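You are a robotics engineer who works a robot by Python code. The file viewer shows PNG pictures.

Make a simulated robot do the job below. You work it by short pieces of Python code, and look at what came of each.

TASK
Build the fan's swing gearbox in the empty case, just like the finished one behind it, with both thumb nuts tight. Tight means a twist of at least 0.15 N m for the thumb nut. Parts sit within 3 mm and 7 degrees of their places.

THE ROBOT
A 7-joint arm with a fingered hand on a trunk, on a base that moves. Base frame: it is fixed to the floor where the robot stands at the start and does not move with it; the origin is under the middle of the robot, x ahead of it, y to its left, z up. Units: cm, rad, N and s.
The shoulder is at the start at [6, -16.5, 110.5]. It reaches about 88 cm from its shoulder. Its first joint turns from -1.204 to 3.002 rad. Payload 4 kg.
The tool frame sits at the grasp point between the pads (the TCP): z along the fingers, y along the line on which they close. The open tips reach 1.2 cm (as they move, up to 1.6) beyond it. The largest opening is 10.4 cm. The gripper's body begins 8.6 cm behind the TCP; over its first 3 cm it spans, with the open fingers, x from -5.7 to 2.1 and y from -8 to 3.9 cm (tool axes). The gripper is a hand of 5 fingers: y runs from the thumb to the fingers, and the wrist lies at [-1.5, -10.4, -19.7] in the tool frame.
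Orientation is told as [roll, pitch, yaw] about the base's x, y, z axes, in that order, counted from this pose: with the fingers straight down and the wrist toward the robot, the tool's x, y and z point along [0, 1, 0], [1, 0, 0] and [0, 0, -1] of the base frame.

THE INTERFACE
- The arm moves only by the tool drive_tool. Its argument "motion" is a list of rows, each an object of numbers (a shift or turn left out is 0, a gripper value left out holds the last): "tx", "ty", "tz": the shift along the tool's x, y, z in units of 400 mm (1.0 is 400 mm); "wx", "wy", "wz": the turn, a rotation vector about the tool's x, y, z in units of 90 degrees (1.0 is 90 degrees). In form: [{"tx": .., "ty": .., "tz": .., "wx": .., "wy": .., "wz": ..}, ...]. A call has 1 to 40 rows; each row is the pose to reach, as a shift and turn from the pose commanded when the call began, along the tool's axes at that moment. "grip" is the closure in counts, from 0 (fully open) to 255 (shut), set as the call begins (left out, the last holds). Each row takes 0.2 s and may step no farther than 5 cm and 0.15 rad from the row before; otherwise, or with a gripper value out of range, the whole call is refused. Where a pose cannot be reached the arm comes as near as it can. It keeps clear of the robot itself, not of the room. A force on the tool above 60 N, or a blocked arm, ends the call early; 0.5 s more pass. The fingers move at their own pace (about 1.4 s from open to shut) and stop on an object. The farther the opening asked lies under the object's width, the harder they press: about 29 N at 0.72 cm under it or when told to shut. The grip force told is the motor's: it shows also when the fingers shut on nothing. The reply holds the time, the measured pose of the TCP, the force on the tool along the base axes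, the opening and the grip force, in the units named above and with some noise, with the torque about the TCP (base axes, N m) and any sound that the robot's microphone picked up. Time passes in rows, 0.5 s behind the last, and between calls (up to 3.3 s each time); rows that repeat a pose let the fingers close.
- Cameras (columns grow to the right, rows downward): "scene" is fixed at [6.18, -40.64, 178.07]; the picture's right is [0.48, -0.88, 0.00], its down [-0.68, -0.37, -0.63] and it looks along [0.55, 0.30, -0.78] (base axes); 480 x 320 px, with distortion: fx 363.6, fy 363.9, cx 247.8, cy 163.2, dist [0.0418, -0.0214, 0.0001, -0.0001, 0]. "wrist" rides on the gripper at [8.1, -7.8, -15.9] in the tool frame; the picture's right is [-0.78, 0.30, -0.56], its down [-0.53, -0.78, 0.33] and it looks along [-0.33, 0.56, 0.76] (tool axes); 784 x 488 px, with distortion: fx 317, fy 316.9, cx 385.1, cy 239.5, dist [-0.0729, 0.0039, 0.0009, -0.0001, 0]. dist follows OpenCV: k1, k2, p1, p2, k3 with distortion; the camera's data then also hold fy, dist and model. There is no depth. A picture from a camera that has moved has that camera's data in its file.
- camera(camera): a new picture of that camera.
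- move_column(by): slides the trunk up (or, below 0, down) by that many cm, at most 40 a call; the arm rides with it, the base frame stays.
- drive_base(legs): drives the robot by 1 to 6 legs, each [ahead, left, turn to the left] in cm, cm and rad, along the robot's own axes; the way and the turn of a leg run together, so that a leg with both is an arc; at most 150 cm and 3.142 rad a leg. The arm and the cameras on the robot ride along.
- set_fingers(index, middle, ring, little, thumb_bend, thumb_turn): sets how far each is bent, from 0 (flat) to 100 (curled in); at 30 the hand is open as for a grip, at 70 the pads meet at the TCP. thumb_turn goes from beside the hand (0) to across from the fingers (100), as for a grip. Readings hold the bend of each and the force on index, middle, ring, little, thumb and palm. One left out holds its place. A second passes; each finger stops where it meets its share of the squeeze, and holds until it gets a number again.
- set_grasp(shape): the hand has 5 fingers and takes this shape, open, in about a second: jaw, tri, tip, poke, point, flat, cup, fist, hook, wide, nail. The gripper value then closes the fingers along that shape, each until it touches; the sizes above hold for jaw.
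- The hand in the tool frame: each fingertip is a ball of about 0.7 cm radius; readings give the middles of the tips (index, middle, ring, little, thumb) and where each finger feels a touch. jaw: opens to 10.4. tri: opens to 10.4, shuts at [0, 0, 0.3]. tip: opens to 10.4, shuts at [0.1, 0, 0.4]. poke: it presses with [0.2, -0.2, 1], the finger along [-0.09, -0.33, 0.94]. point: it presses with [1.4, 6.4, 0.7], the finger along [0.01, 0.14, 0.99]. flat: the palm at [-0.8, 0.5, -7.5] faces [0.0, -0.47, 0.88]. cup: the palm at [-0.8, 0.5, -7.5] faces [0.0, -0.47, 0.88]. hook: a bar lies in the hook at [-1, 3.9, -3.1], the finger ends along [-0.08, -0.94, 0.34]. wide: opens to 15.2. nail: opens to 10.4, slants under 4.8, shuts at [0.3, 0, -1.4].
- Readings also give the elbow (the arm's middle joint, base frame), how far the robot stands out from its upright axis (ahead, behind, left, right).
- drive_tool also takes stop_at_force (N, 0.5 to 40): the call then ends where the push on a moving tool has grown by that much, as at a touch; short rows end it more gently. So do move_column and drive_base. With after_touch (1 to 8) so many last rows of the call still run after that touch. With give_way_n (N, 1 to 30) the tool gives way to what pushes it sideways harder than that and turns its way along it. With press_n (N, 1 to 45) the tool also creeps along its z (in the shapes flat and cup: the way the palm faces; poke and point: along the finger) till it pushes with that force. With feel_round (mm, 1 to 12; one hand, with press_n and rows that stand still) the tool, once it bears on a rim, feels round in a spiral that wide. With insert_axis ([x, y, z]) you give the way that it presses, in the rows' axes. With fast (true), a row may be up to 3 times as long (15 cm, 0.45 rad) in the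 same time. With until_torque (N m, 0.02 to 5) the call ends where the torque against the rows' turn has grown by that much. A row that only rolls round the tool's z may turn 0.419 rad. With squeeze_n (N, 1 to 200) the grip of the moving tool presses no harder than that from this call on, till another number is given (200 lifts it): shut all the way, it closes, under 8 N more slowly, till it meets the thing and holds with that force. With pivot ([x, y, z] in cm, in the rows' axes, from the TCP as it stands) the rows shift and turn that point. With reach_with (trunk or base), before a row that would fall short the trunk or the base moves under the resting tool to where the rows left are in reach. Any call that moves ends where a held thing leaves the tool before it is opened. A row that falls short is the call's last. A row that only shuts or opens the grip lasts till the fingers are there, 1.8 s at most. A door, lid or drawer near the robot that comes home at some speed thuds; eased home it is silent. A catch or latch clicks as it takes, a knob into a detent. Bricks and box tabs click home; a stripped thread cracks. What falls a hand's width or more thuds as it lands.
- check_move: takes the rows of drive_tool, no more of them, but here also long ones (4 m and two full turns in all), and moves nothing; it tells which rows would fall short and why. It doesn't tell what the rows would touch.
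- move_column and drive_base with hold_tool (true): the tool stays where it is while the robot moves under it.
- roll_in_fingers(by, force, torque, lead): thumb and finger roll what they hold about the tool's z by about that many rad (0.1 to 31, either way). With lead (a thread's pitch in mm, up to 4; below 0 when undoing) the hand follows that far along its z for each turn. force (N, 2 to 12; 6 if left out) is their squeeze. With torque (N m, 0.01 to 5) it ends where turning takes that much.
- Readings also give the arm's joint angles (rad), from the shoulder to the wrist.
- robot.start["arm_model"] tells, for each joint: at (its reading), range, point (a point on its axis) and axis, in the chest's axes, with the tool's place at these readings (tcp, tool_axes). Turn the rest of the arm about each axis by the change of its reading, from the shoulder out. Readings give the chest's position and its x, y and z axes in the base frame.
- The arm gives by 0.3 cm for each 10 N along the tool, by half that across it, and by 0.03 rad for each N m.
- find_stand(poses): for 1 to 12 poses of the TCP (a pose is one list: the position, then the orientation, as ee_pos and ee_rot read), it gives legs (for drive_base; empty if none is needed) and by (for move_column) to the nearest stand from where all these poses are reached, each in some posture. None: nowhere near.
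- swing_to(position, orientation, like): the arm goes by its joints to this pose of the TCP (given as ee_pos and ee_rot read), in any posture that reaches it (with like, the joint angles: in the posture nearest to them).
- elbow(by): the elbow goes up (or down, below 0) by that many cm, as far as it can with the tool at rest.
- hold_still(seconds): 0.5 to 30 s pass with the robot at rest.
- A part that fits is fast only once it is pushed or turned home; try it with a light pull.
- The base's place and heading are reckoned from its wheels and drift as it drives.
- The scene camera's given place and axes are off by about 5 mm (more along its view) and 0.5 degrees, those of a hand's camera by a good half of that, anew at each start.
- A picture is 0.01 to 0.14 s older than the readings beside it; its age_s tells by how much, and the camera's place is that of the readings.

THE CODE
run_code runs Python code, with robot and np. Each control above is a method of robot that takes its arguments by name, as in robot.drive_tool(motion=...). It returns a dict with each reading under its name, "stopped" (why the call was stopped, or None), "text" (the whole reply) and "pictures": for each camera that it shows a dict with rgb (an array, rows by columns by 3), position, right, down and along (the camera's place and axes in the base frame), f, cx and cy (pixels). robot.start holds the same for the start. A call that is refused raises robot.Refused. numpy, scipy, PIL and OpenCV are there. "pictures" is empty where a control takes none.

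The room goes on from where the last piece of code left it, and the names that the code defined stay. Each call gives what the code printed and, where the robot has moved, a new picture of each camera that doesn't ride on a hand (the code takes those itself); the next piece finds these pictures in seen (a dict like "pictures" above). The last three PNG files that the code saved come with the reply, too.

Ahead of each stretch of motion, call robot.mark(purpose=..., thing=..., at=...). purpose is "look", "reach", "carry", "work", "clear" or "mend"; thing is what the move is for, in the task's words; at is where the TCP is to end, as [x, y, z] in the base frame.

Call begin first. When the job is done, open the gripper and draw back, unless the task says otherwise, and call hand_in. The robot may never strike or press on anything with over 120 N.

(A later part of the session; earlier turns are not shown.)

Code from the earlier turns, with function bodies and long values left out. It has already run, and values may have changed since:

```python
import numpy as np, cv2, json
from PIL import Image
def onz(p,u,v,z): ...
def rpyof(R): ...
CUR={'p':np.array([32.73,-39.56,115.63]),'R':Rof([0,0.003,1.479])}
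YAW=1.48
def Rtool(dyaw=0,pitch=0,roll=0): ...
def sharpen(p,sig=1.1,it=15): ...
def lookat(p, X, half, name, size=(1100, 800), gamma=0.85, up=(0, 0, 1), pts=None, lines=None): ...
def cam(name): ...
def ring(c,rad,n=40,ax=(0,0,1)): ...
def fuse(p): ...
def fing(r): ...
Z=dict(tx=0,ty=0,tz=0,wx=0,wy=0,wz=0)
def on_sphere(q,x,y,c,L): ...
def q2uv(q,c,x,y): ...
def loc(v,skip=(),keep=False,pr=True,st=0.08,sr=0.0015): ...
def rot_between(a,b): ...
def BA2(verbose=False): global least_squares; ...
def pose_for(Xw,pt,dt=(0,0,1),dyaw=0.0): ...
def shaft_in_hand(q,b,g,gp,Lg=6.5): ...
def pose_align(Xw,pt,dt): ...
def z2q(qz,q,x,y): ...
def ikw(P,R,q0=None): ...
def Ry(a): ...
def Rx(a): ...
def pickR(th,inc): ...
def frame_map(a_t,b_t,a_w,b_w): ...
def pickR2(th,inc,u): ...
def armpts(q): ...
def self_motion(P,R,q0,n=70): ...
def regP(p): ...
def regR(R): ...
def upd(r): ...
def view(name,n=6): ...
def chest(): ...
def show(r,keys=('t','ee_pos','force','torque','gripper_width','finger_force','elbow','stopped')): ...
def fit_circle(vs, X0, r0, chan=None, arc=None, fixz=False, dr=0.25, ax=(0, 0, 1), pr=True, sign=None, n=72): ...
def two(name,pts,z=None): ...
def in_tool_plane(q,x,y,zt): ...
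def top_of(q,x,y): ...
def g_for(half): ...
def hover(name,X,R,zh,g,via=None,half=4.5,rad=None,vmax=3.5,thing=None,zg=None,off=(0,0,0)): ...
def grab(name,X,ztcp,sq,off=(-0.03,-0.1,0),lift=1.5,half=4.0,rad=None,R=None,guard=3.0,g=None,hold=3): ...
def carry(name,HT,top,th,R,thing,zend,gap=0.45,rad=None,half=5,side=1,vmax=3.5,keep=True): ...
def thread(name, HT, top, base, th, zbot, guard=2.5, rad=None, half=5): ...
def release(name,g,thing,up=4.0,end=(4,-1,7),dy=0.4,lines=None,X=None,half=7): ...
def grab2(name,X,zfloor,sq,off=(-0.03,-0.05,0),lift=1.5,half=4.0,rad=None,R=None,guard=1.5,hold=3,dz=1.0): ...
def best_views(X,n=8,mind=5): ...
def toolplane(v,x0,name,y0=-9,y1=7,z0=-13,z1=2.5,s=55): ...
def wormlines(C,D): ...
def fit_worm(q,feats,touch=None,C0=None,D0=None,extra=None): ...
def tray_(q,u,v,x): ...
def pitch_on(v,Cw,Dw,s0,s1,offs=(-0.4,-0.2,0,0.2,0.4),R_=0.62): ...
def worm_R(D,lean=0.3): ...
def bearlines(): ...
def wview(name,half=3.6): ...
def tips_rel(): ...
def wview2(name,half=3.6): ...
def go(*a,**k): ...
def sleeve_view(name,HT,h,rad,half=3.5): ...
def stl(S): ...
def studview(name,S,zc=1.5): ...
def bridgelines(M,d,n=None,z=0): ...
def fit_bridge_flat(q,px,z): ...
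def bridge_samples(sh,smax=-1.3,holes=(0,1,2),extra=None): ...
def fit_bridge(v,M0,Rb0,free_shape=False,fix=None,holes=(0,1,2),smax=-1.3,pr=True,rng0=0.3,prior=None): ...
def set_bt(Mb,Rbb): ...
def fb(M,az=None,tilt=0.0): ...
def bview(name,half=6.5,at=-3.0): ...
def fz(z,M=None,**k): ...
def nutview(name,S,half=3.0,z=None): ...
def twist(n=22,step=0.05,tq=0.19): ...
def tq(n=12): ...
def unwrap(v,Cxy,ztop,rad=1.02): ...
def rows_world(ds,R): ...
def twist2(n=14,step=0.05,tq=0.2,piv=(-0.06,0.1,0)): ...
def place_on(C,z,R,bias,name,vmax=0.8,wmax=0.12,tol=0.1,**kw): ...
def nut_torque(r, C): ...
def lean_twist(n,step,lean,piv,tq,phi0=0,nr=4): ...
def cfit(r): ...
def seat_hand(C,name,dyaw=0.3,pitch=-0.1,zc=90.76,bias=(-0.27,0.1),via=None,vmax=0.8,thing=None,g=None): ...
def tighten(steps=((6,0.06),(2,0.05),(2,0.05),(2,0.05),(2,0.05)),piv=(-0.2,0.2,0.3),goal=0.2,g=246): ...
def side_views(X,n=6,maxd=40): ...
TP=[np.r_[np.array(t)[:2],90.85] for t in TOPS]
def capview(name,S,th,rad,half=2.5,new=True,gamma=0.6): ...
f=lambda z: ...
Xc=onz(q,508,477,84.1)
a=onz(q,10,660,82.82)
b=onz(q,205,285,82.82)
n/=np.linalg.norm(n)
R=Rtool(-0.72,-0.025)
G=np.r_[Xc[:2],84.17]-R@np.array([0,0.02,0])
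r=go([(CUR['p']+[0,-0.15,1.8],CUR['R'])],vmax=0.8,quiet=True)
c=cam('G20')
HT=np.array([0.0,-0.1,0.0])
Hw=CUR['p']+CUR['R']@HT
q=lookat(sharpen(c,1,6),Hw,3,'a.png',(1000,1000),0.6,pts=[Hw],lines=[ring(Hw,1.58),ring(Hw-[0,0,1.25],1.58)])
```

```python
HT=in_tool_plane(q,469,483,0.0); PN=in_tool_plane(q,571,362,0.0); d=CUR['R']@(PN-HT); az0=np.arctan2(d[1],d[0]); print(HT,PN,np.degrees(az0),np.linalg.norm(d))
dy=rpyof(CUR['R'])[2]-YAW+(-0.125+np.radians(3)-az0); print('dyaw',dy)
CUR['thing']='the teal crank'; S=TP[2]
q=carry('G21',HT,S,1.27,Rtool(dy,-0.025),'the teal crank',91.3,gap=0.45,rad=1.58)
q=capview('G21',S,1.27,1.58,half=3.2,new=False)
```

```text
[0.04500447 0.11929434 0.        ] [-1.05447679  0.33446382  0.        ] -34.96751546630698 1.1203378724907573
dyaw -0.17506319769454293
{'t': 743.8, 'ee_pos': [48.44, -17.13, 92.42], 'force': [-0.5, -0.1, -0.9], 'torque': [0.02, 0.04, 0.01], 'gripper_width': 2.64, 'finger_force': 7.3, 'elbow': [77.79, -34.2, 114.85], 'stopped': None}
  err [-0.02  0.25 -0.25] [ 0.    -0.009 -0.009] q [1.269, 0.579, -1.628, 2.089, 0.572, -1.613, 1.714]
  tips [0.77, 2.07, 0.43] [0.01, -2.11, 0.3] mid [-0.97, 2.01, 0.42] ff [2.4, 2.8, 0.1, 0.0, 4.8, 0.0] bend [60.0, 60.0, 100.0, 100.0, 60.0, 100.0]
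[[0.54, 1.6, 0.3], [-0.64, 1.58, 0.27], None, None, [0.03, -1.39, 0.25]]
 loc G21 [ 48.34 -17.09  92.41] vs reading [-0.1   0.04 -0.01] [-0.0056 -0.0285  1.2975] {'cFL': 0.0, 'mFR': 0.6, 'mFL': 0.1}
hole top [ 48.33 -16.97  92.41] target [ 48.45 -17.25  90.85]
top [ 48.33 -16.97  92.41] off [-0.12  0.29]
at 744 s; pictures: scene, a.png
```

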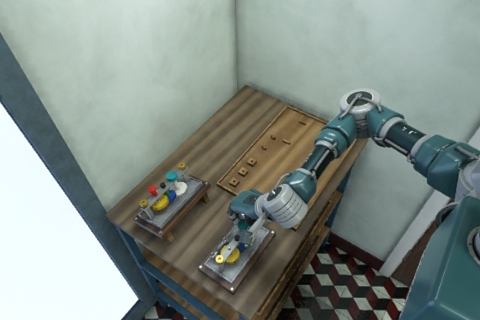

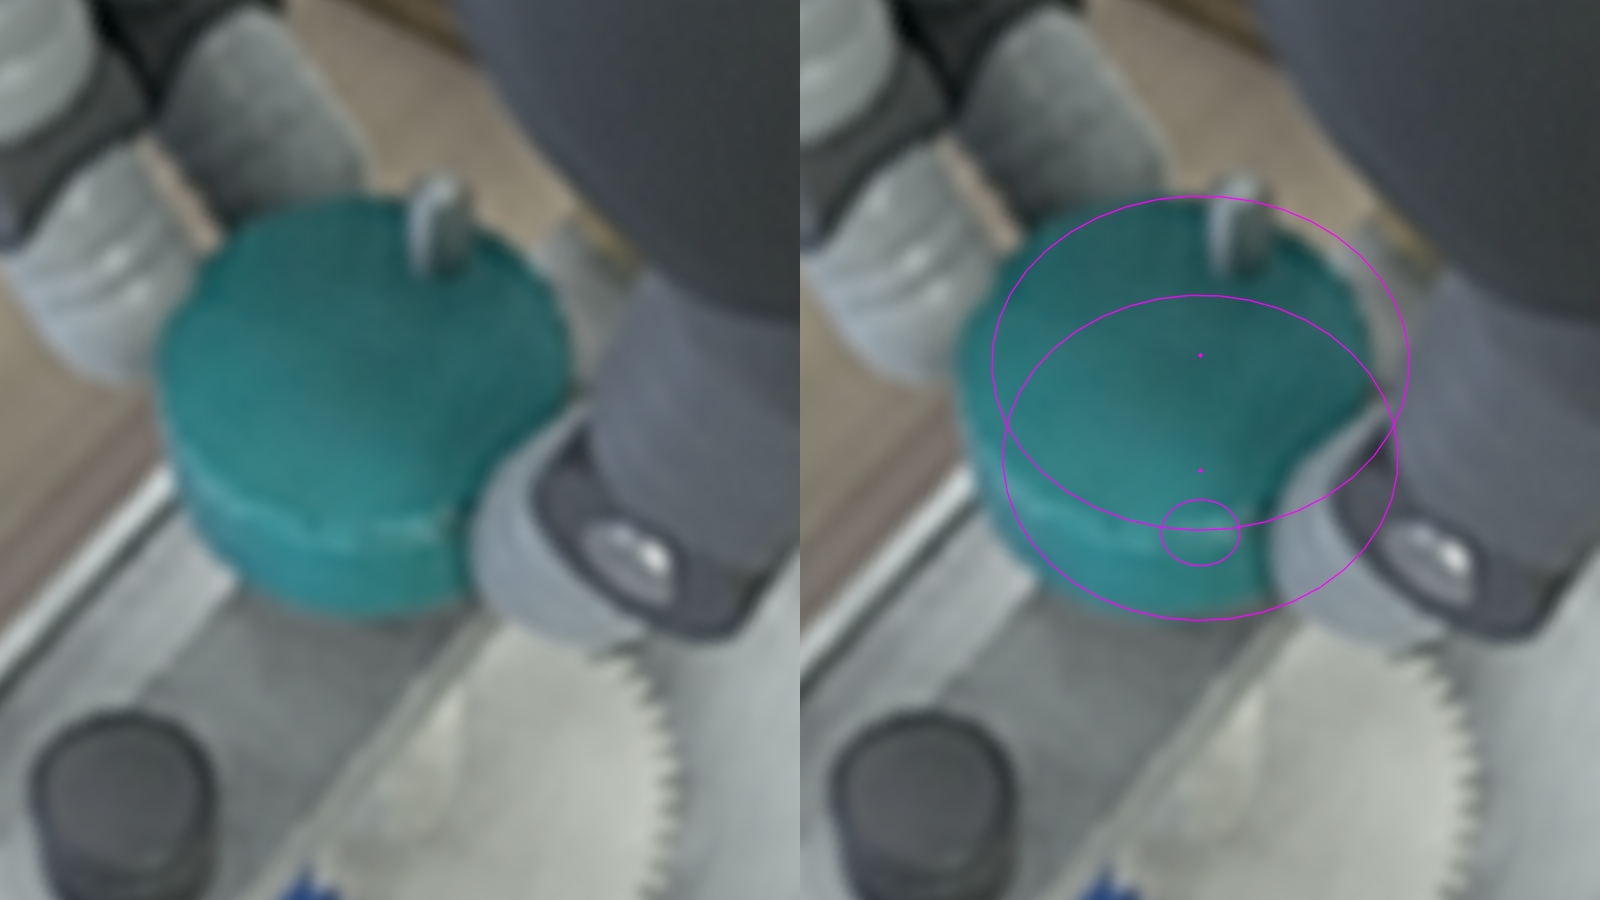

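```python
HT=in_tool_plane(q,365,352,0.0); print(HT)
ims=[]
for i,vs in ((2,['F9','F11','F12','F7']),(0,['F12','G15','E15','E22'])):
    X=np.r_[TP[i][:2],90.4]
    ims.append(np.hstack([lookat(sharpen(cam(v),1,8),X,1.3,None,(400,400),0.8,pts=[np.r_[X[:2],90.85]],lines=[ring(np.r_[X[:2],89.93],0.35),ring(np.r_[X[:2],90.55],0.3)])['drawn'] for v in vs]))
Image.fromarray(np.vstack(ims)).save('b.png')
R=CUR['R']; robot.mark(purpose='work',thing=CUR['thing'],at=np.round(np.r_[S[:2],91.3]-R@HT,1).tolist())
f=lambda z:(np.r_[S[:2],z]-R@HT,R)
r=go([f(92.38),f(92.22)],vmax=0.25,ease=False,stop_at_force=2.5); fing(r); print(r.get('touch'))
q=capview('G22',S,1.27,1.58,half=3.2)
```

```text
[ 0.02093635  0.08308086 -0.        ]
{'t': 744.6, 'ee_pos': [48.59, -17.37, 92.29], 'force': [-1.1, 0.3, 0.6], 'torque': [-0.01, -0.03, 0.0], 'gripper_width': 2.64, 'finger_force': 6.4, 'elbow': [77.93, -34.52, 114.59], 'stopped': None}
  err [ 0.14 -0.03  0.07] [-0.001 -0.003 -0.002] q [1.264, 0.585, -1.63, 2.098, 0.565, -1.613, 1.717]
  tips [0.77, 2.07, 0.43] [0.01, -2.11, 0.3] mid [-0.97, 2.01, 0.42] ff [2.6, 2.7, 0.0, 0.1, 4.9, 0.0] bend [60.0, 60.0, 100.0, 100.0, 60.0, 100.0]
[[0.63, 1.63, 0.26], [-0.63, 1.47, 0.29], None, None, [0.04, -1.37, 0.18]]
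 loc G22 [ 48.49 -17.38  92.25] vs reading [-0.1  -0.01 -0.04] [-0.0076 -0.0275  1.297 ] {'cFL': 0.0, 'mFR': 1.0, 'mFL': 0.2}
top [ 48.49 -17.29  92.26] off [ 0.04 -0.04]
at 745 s; pictures: scene, b.png, a.png
```

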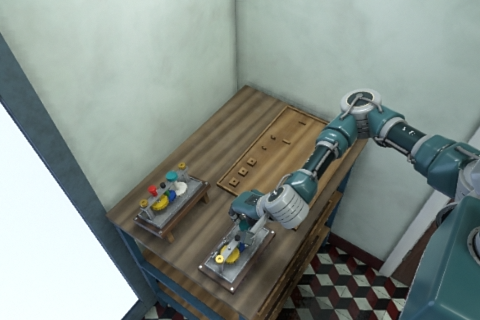

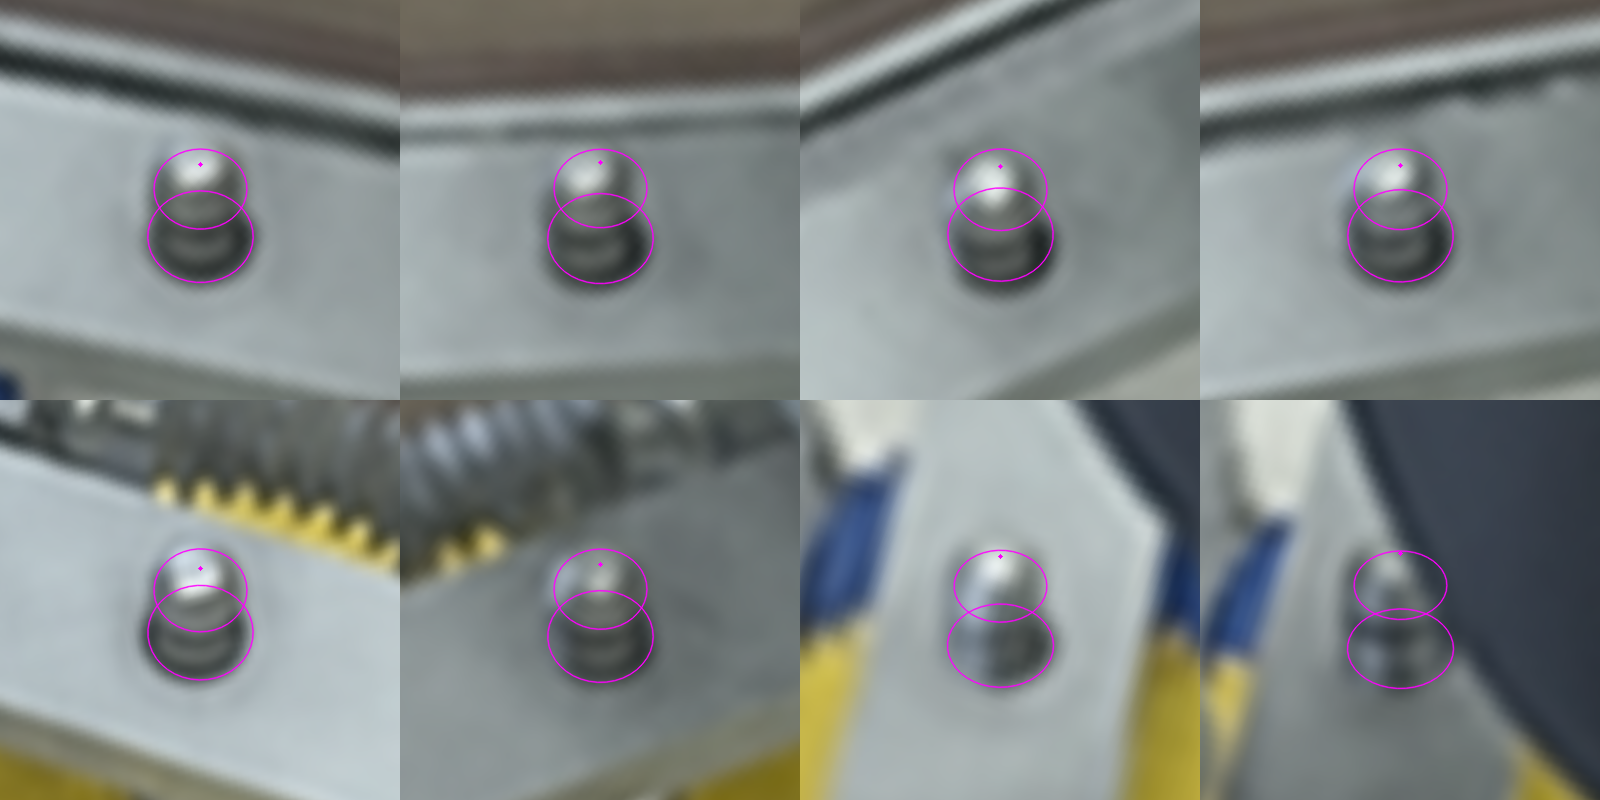

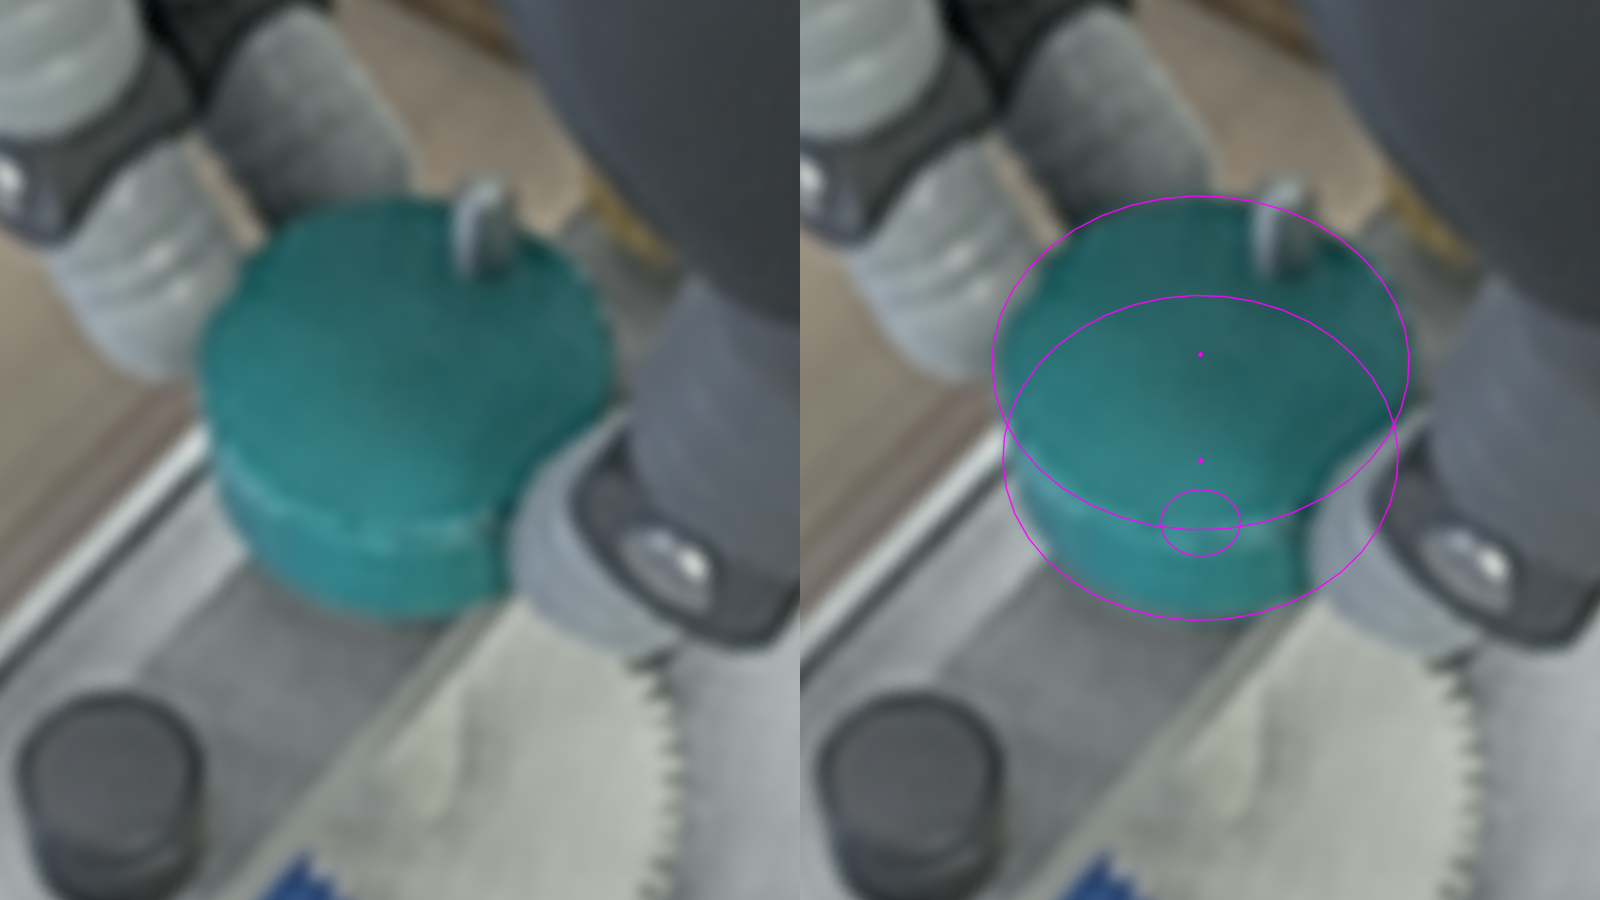

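```python
S=TP[2]+np.array([-0.02,-0.01,0])
r=go([f(92.1),f(91.1)],vmax=0.15,ease=False,stop_at_force=4.5,squeeze_n=9); fing(r); print(r.get('touch'))
q=capview('G23',S,1.27,1.58,half=3.2)
```

```text
{'t': 746.6, 'ee_pos': [48.46, -17.32, 91.16], 'force': [-0.2, 0.1, 3.2], 'torque': [-0.01, 0.0, 0.01], 'gripper_width': 2.5, 'finger_force': 9.1, 'elbow': [77.72, -34.3, 114.26], 'stopped': None}
  !! heard: snap
  err [0.03 0.03 0.06] [-0.     0.002 -0.001] q [1.265, 0.583, -1.658, 2.089, 0.555, -1.593, 1.733]
  tips [0.96, 1.97, 0.42] [0.01, -2.11, 0.3] mid [-0.89, 1.85, 0.41] ff [4.7, 4.7, 0.1, 0.1, 8.7, 0.1] bend [60.0, 61.0, 100.0, 100.0, 61.0, 100.0]
[[0.73, 1.59, 0.3], [-0.63, 1.5, 0.27], None, None, [-0.06, -1.45, 0.2]]
 loc G23 [ 48.49 -17.36  91.15] vs reading [ 0.03 -0.04 -0.01] [-0.0038 -0.0274  1.2983] {'cFL': 0.1, 'mFR': 0.1, 'mFL': 0.1}
top [ 48.49 -17.27  91.16] off [ 0.06 -0.01]
at 747 s; pictures: scene, a.png
```

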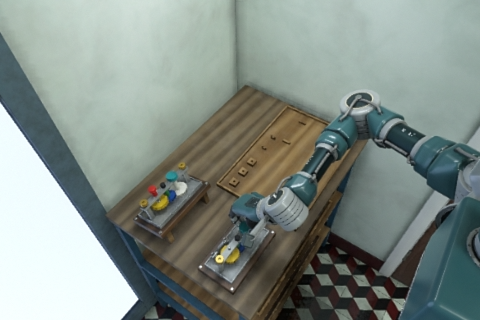

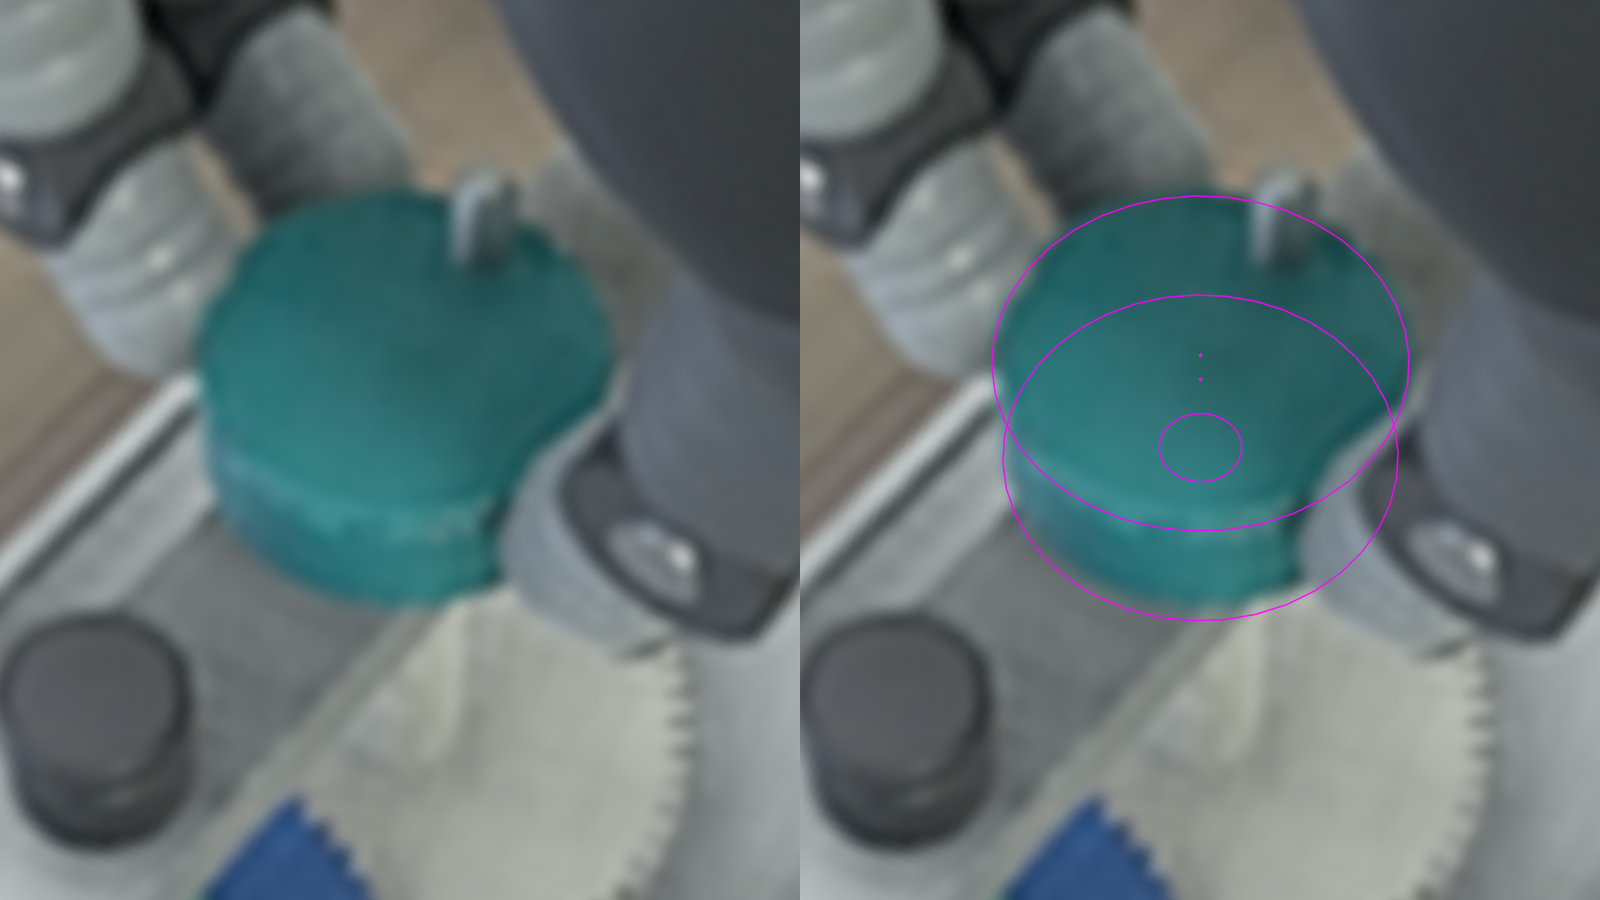

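```python
a_=onz(q,405,346,91.28); b_=onz(q,480,256,91.28); d=b_-a_; print('pin az',np.degrees(np.arctan2(d[1],d[0])),np.linalg.norm(d))
robot.mark(purpose='clear',thing='the teal crank',at=np.round(CUR['p']+[0.3,0,3.2],1).tolist())
r=robot.drive_tool(motion=[Z]*2,grip=g_for(2.8)); upd(r); show(r)
p=view('G24',8); loc('G24')
T3=np.r_[TP[2][:2],91.3]
lookat(sharpen(cam('G24'),1,6),T3-[0,0,0.6],3.2,'b.png',(800,800),0.65,pts=[T3],lines=[ring(T3,1.58),ring(T3-[0,0,1.27],1.58)])
Xr=np.array([63.42,-25.2,85.55]); R=Rtool(0.0,-0.025)
q=hover('G25',Xr,R,87.8,g_for(2.5),via=[(CUR['p']+[0,0,2.6],CUR['R']),(CUR['p']+[2.0,-1.2,4.0],CUR['R'])],half=3.5,rad=1.0,thing='the red knob',zg=85.35,off=(0,0.05,0),vmax=3.0)
```

```text
pin az -3.1870346743591442 1.0462949672617747
{'t': 748.5, 'ee_pos': [48.55, -17.35, 91.14], 'force': [0.2, 0.3, 1.1], 'torque': [-0.01, 0.0, 0.0], 'gripper_width': 4.16, 'finger_force': 0.1, 'elbow': [77.74, -34.6, 114.29], 'stopped': None}
 loc G24 [ 48.46 -17.36  91.08] vs reading [-0.09 -0.01 -0.06] [-0.0058 -0.0267  1.2978] {'cFL': 0.1, 'mFR': 0.3, 'mFL': 0.3}
{'t': 750.7, 'ee_pos': [63.54, -25.15, 87.71], 'force': [0.4, 0.3, -0.2], 'torque': [0.02, -0.01, 0.02], 'gripper_width': 3.67, 'finger_force': 0.1, 'elbow': [90.03, -51.46, 117.48], 'stopped': None}
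  err [ 0.12  0.1  -0.09] [-0.002  0.005  0.006] q [1.162, 1.203, -1.751, 2.328, 0.361, -1.119, 1.473]
  tips [0.9, 2.51, 0.4] [0.01, -2.57, 0.32] mid [-0.87, 2.5, 0.36] ff [0.0, 0.1, 0.1, 0.0, 0.0, 0.0] bend [56.0, 56.0, 95.0, 96.0, 56.0, 100.0]
 loc G25 [ 63.43 -25.23  87.72] vs reading [-0.11 -0.08  0.01] [ 0.0033 -0.0231  1.4853] {'cBR': 0.2, 'cFR': 0.1, 'mFR': 0.6, 's1b': 0.2, 's2b': 0.1}
at 751 s; pictures: scene, b.png, a.png
```

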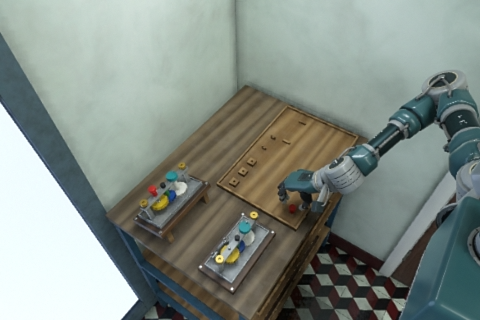

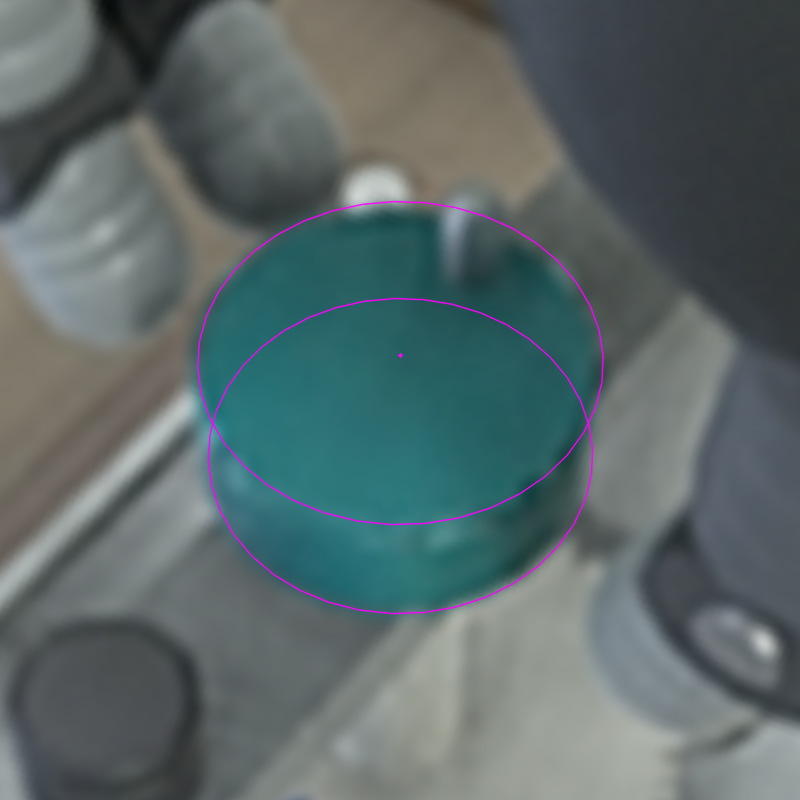

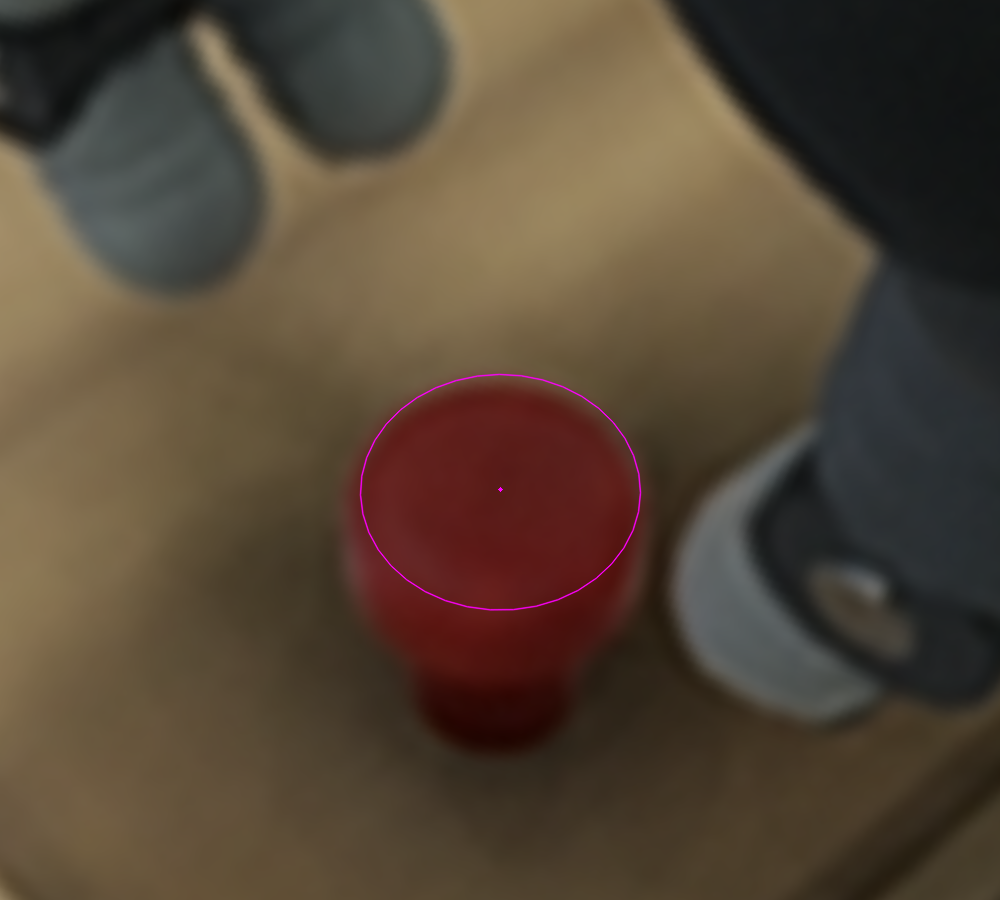

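```python
Xr=onz(q,494,494,85.55); print(Xr)
def knoblines(T): return [ring(T,0.88),ring(T-[0,0,0.22],1.08),ring(T-[0,0,0.88],1.08),ring(T-[0,0,2.73],0.63)]
q0=lookat(sharpen(cam('G25'),1,6),Xr-[0,0,1.2],2.5,None,(700,800),0.55,lines=knoblines(Xr))
R=CUR['R']; G=np.r_[Xr[:2],85.33]-R@np.array([-0.02,0.12,0])
r=go([(G+[0,0,1.3],R),(G+[0,0,0.5],R),(G,R)],vmax=0.6,stop_at_force=3.0,grip=g_for(2.2)); fing(r); print(r.get('touch'))
p=view('G26',8); loc('G26'); c=cam('G26')
q=lookat(sharpen(c,1,6),Xr-[0,0,1.2],2.5,None,(700,800),0.55,lines=knoblines(Xr))
Image.fromarray(np.hstack([q0['drawn'],q['drawn']])).save('a.png')
print('knob in tool',np.round(CUR['R'].T@(Xr-[0,0,0.55]-CUR['p']),2))
```

```text
[ 63.35753307 -25.19762241  85.55      ]
{'t': 752.2, 'ee_pos': [63.35, -25.25, 85.45], 'force': [-0.3, -0.3, -0.4], 'torque': [0.02, -0.02, 0.0], 'gripper_width': 2.96, 'finger_force': 0.0, 'elbow': [89.75, -50.75, 116.46], 'stopped': None}
  err [0.02 0.07 0.12] [0.    0.002 0.001] q [1.108, 1.176, -1.763, 2.286, 0.291, -1.098, 1.508]
  tips [0.98, 2.18, 0.39] [-0.02, -2.31, 0.33] mid [-0.91, 2.23, 0.39] ff [0.0, 0.0, 0.0, 0.0, 0.0, 0.0] bend [58.0, 58.0, 95.0, 96.0, 59.0, 100.0]
None
 loc G26 [ 63.29 -25.31  85.45] vs reading [-0.06 -0.06 -0.  ] [ 0.0059 -0.0237  1.4854] {'cBR': 0.0, 'cFR': 0.1, 's1b': 0.1, 's2b': 0.0}
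knob in tool [-0.06  0.11  0.45]
at 752 s; pictures: scene, a.png
```

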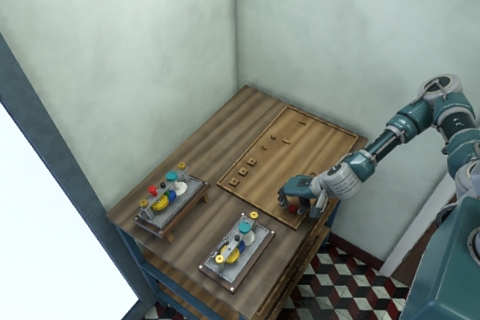

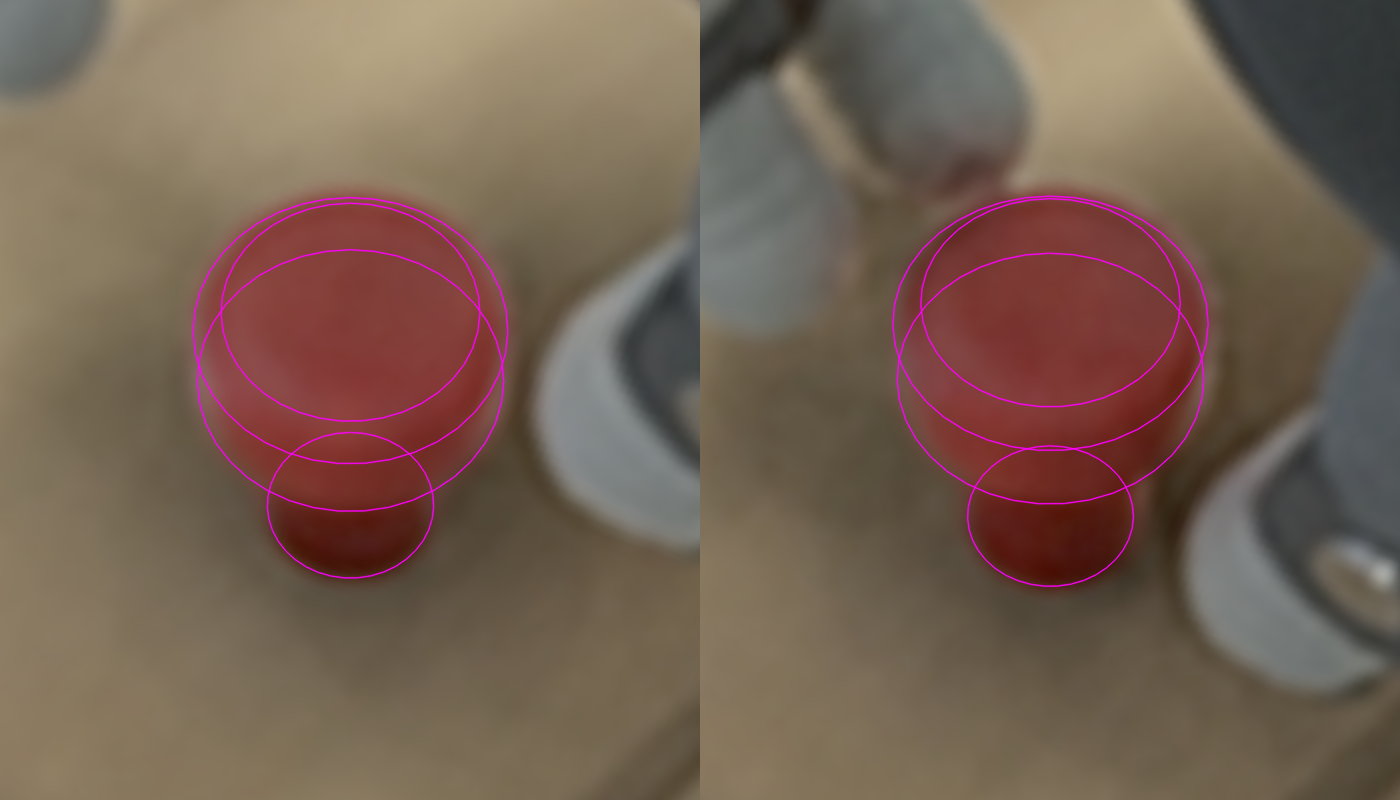

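```python
r=robot.drive_tool(motion=[dict(tz=0.04/40)]*3,grip=255,squeeze_n=6); upd(r); show(r); fing(r); print(r.get('touch'))
z0=CUR['p'][2]
r=go([(CUR['p']+[0,0,1.6],CUR['R'])],vmax=0.8,quiet=True); fing(r); print(r.get('touch'),r['stopped']); cc=cfit(r)
p=view('G27',12); loc('G27'); c=cam('G27')
HT=np.array([-0.03,0.1,85.42-85.57]); Hw=CUR['p']+CUR['R']@HT
q=lookat(sharpen(c,1,6),Hw-[0,0,1.2],2.5,None,(800,900),0.55,lines=knoblines(Hw))
Image.fromarray(np.hstack([q['rgb'],q['drawn']])).save('a.png')
```

```text
{'t': 753.7, 'ee_pos': [63.36, -25.24, 85.41], 'force': [0.4, 0.1, 1.0], 'torque': [0.0, 0.0, 0.0], 'gripper_width': 1.49, 'finger_force': 4.5, 'elbow': [89.75, -50.75, 116.46], 'stopped': None}
  tips [0.82, 1.48, 0.42] [0.1, -1.47, 0.32] mid [-0.89, 1.49, 0.39] ff [1.4, 3.4, 0.1, 0.0, 4.1, 0.0] bend [64.0, 64.0, 97.0, 98.0, 64.0, 100.0]
[[0.59, 1.04, 0.34], [-0.57, 0.85, 0.47], None, None, [-0.04, -0.9, 0.45]]
  tips [0.88, 1.44, 0.41] [0.1, -1.62, 0.31] mid [-0.92, 1.39, 0.38] ff [1.9, 3.2, 0.0, 0.1, 5.1, 0.0] bend [65.0, 65.0, 100.0, 100.0, 64.0, 100.0]
[[0.49, 0.83, 0.4], [-0.7, 0.85, 0.43], None, None, [0.06, -1.0, 0.34]] None
  nut centre [-0.12  0.01] angles [ 53. 125. -80.] tq 0.0 F tool [ 0.8 -0.6 -0.7]
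 loc G27 [ 63.32 -25.34  86.9 ] vs reading [-0.15  0.09 -0.11] [ 0.0033 -0.0228  1.4848] {'cBR': 0.2, 'cFR': 0.0, 'mFR': 0.6, 's1b': 0.2, 's2b': 0.2}
at 755 s; pictures: scene, a.png
```

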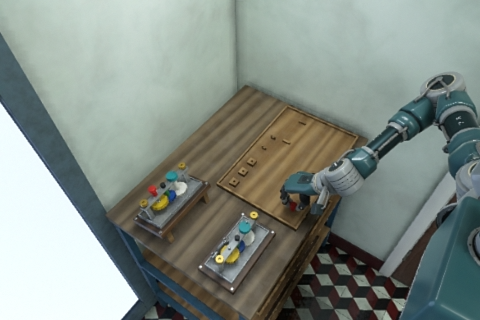

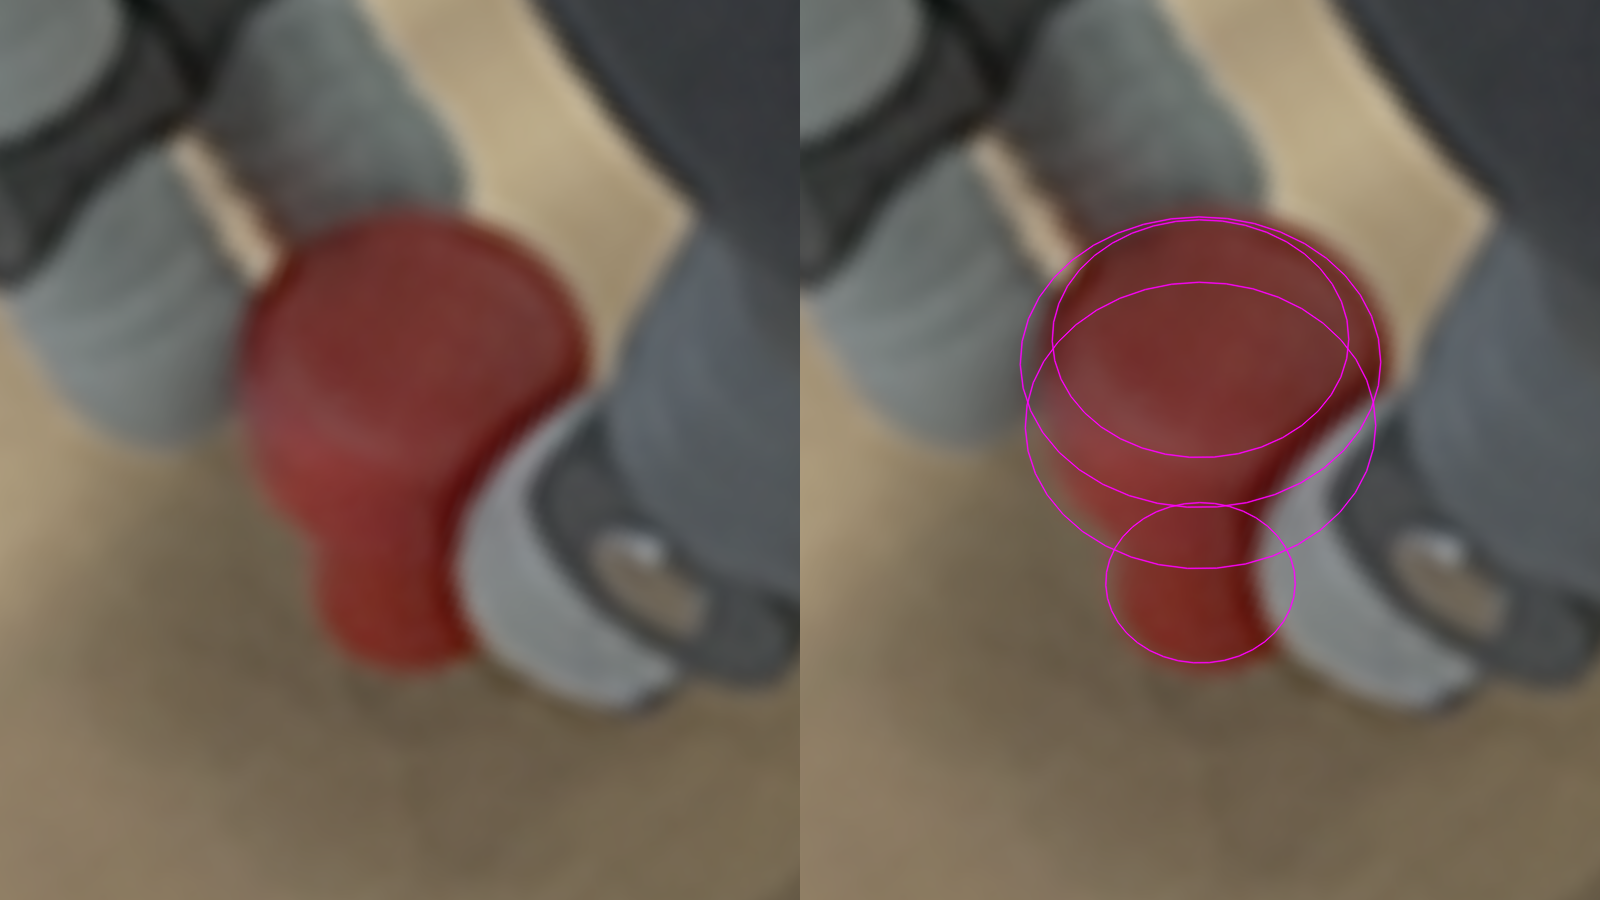

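```python
HK=in_tool_plane(q,412,339,-0.15); HT=in_tool_plane(q,409,593,2.58); print(HK,HT,'axis in world',np.round(CUR['R']@(HT-HK),2))
CUR['thing']='the red knob'; S=TP[0]+np.array([-0.03,0.0,0])
q=carry('G28',HT,S,0.0,Rtool(0.05,-0.025),'the red knob',92.6,gap=0.5,rad=0.63)
def knobview(name,new=True):
    if new: p=view(name,12); loc(name)
    B=CUR['p']+CUR['R']@HT; print('bottom',np.round(B,2),'off',np.round(B[:2]-S[:2],2))
    T=np.r_[S[:2],B[2]+2.73]
    q=lookat(sharpen(cam(name),1,6),T-[0,0,2.0],2.5,None,(800,900),0.65,lines=knoblines(T)+[ring(np.r_[S[:2],89.93],0.35)])
    Image.fromarray(np.hstack([q['rgb'],q['drawn']])).save('a.png'); return q
q=knobview('G28',False)
```

```text
[-0.06149925  0.03012933 -0.15      ] [-0.0175548  -0.07036074  2.58      ] axis in world [-0.06 -0.03 -2.73]
{'t': 757.3, 'ee_pos': [41.49, -16.34, 94.13], 'force': [-0.4, 0.6, 0.2], 'torque': [0.03, 0.03, -0.02], 'gripper_width': 1.51, 'finger_force': 6.2, 'elbow': [74.14, -31.59, 115.82], 'stopped': None}
  err [0.04 0.08 0.1 ] [ 0.004 -0.002 -0.003] q [1.335, 0.449, -1.634, 2.033, 0.632, -1.518, 1.585]
  tips [0.81, 1.37, 0.42] [0.0, -1.47, 0.33] mid [-0.92, 1.39, 0.38] ff [1.6, 4.4, 0.0, 0.1, 5.8, 0.0] bend [65.0, 65.0, 100.0, 100.0, 64.0, 100.0]
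[[0.49, 0.94, 0.42], [-0.71, 1.0, 0.47], None, None, [-0.07, -0.99, 0.41]]
 loc G28 [ 41.49 -16.38  94.1 ] vs reading [-0.   -0.04 -0.03] [-0.0016 -0.0274  1.5275] {'cFL': 0.5, 'cFR': 0.2, 'mFL': 0.2}
hole top [ 41.51 -16.38  91.52] target [ 41.47 -16.43  90.85]
bottom [ 41.51 -16.38  91.52] off [0.04 0.04]
at 757 s; pictures: scene, a.png
```

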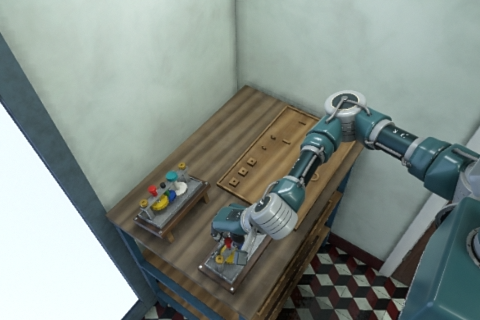

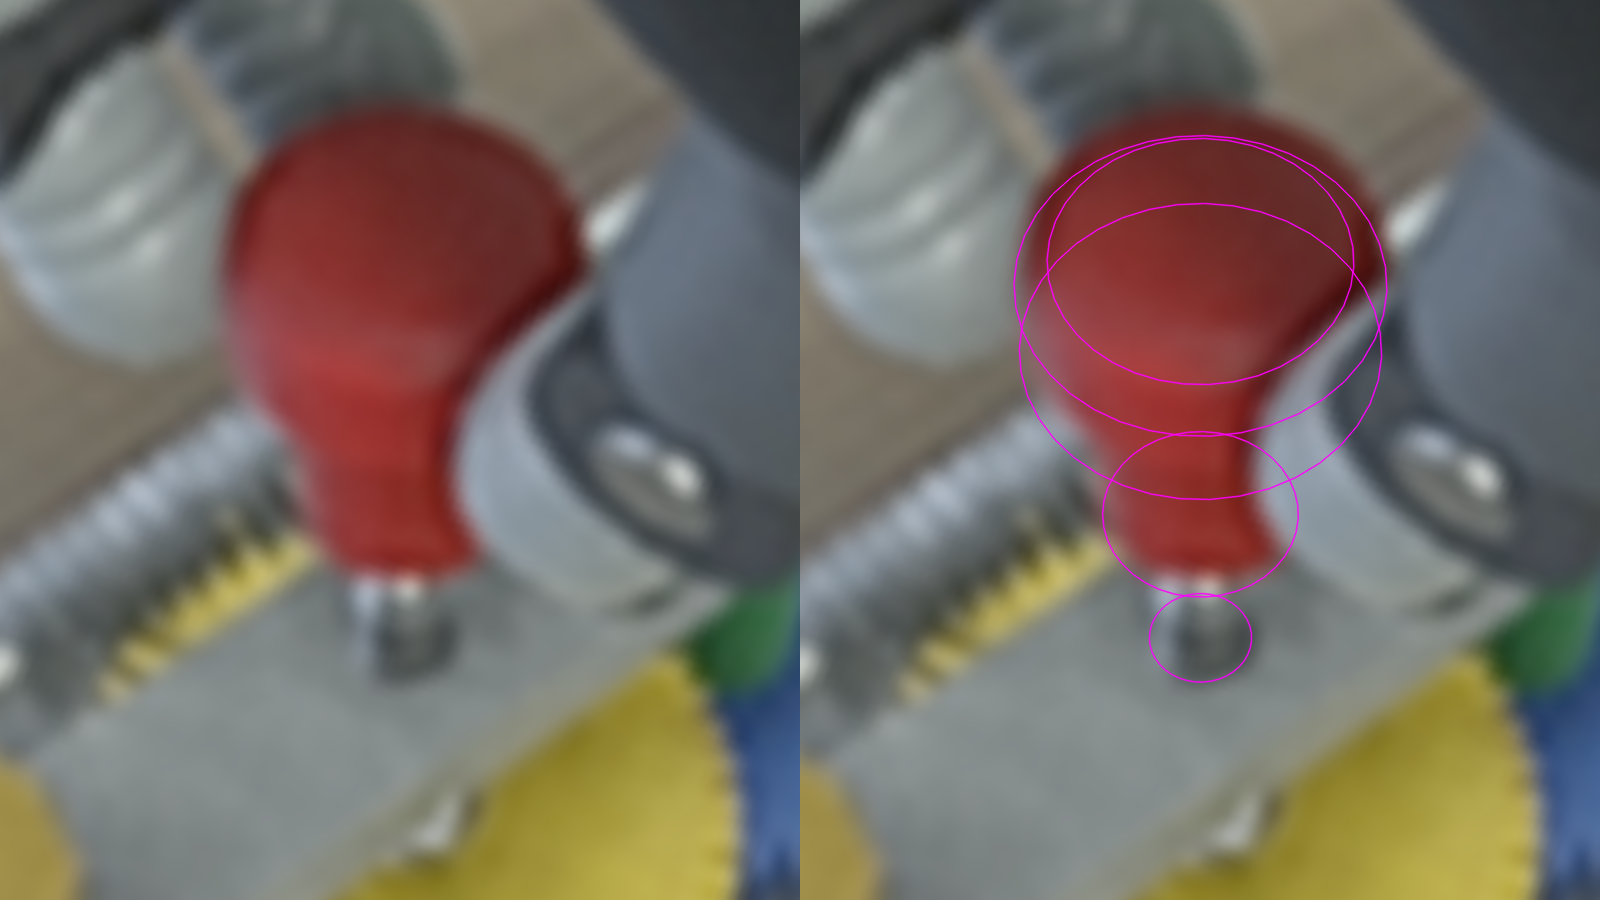

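```python
HT=in_tool_plane(q,401,501,2.58); print(HT)
R=CUR['R']; robot.mark(purpose='work',thing=CUR['thing'],at=np.round(np.r_[S[:2],90.0]-R@HT,1).tolist())
f=lambda z:(np.r_[S[:2],z]-R@HT,R)
r=go([f(91.25),f(90.9)],vmax=0.25,ease=False,stop_at_force=2.5); fing(r); print(r.get('touch'))
q=knobview('G29')
```

```text
[-0.044836   -0.05886532  2.58      ]
{'t': 758.3, 'ee_pos': [41.41, -16.44, 93.35], 'force': [0.3, -1.2, 0.6], 'torque': [-0.01, -0.02, 0.01], 'gripper_width': 1.48, 'finger_force': 6.1, 'elbow': [74.2, -31.92, 115.57], 'stopped': None}
  err [-0.01 -0.   -0.13] [ 0.002  0.002 -0.   ] q [1.323, 0.445, -1.641, 2.026, 0.616, -1.511, 1.588]
  tips [0.84, 1.41, 0.27] [0.06, -1.62, 0.29] mid [-0.92, 1.39, 0.38] ff [1.4, 4.6, 0.0, 0.0, 5.7, 0.0] bend [65.0, 65.0, 100.0, 100.0, 64.0, 100.0]
[[0.51, 0.93, 0.42], [-0.73, 0.83, 0.44], None, None, [-0.14, -1.01, 0.39]]
 loc G29 [ 41.46 -16.41  93.44] vs reading [0.05 0.03 0.09] [-0.0003 -0.027   1.5272] {'cFL': 0.1, 'cFR': 0.2, 'mFL': 0.1}
bottom [ 41.51 -16.41  90.86] off [0.04 0.02]
at 758 s; pictures: scene, a.png
```

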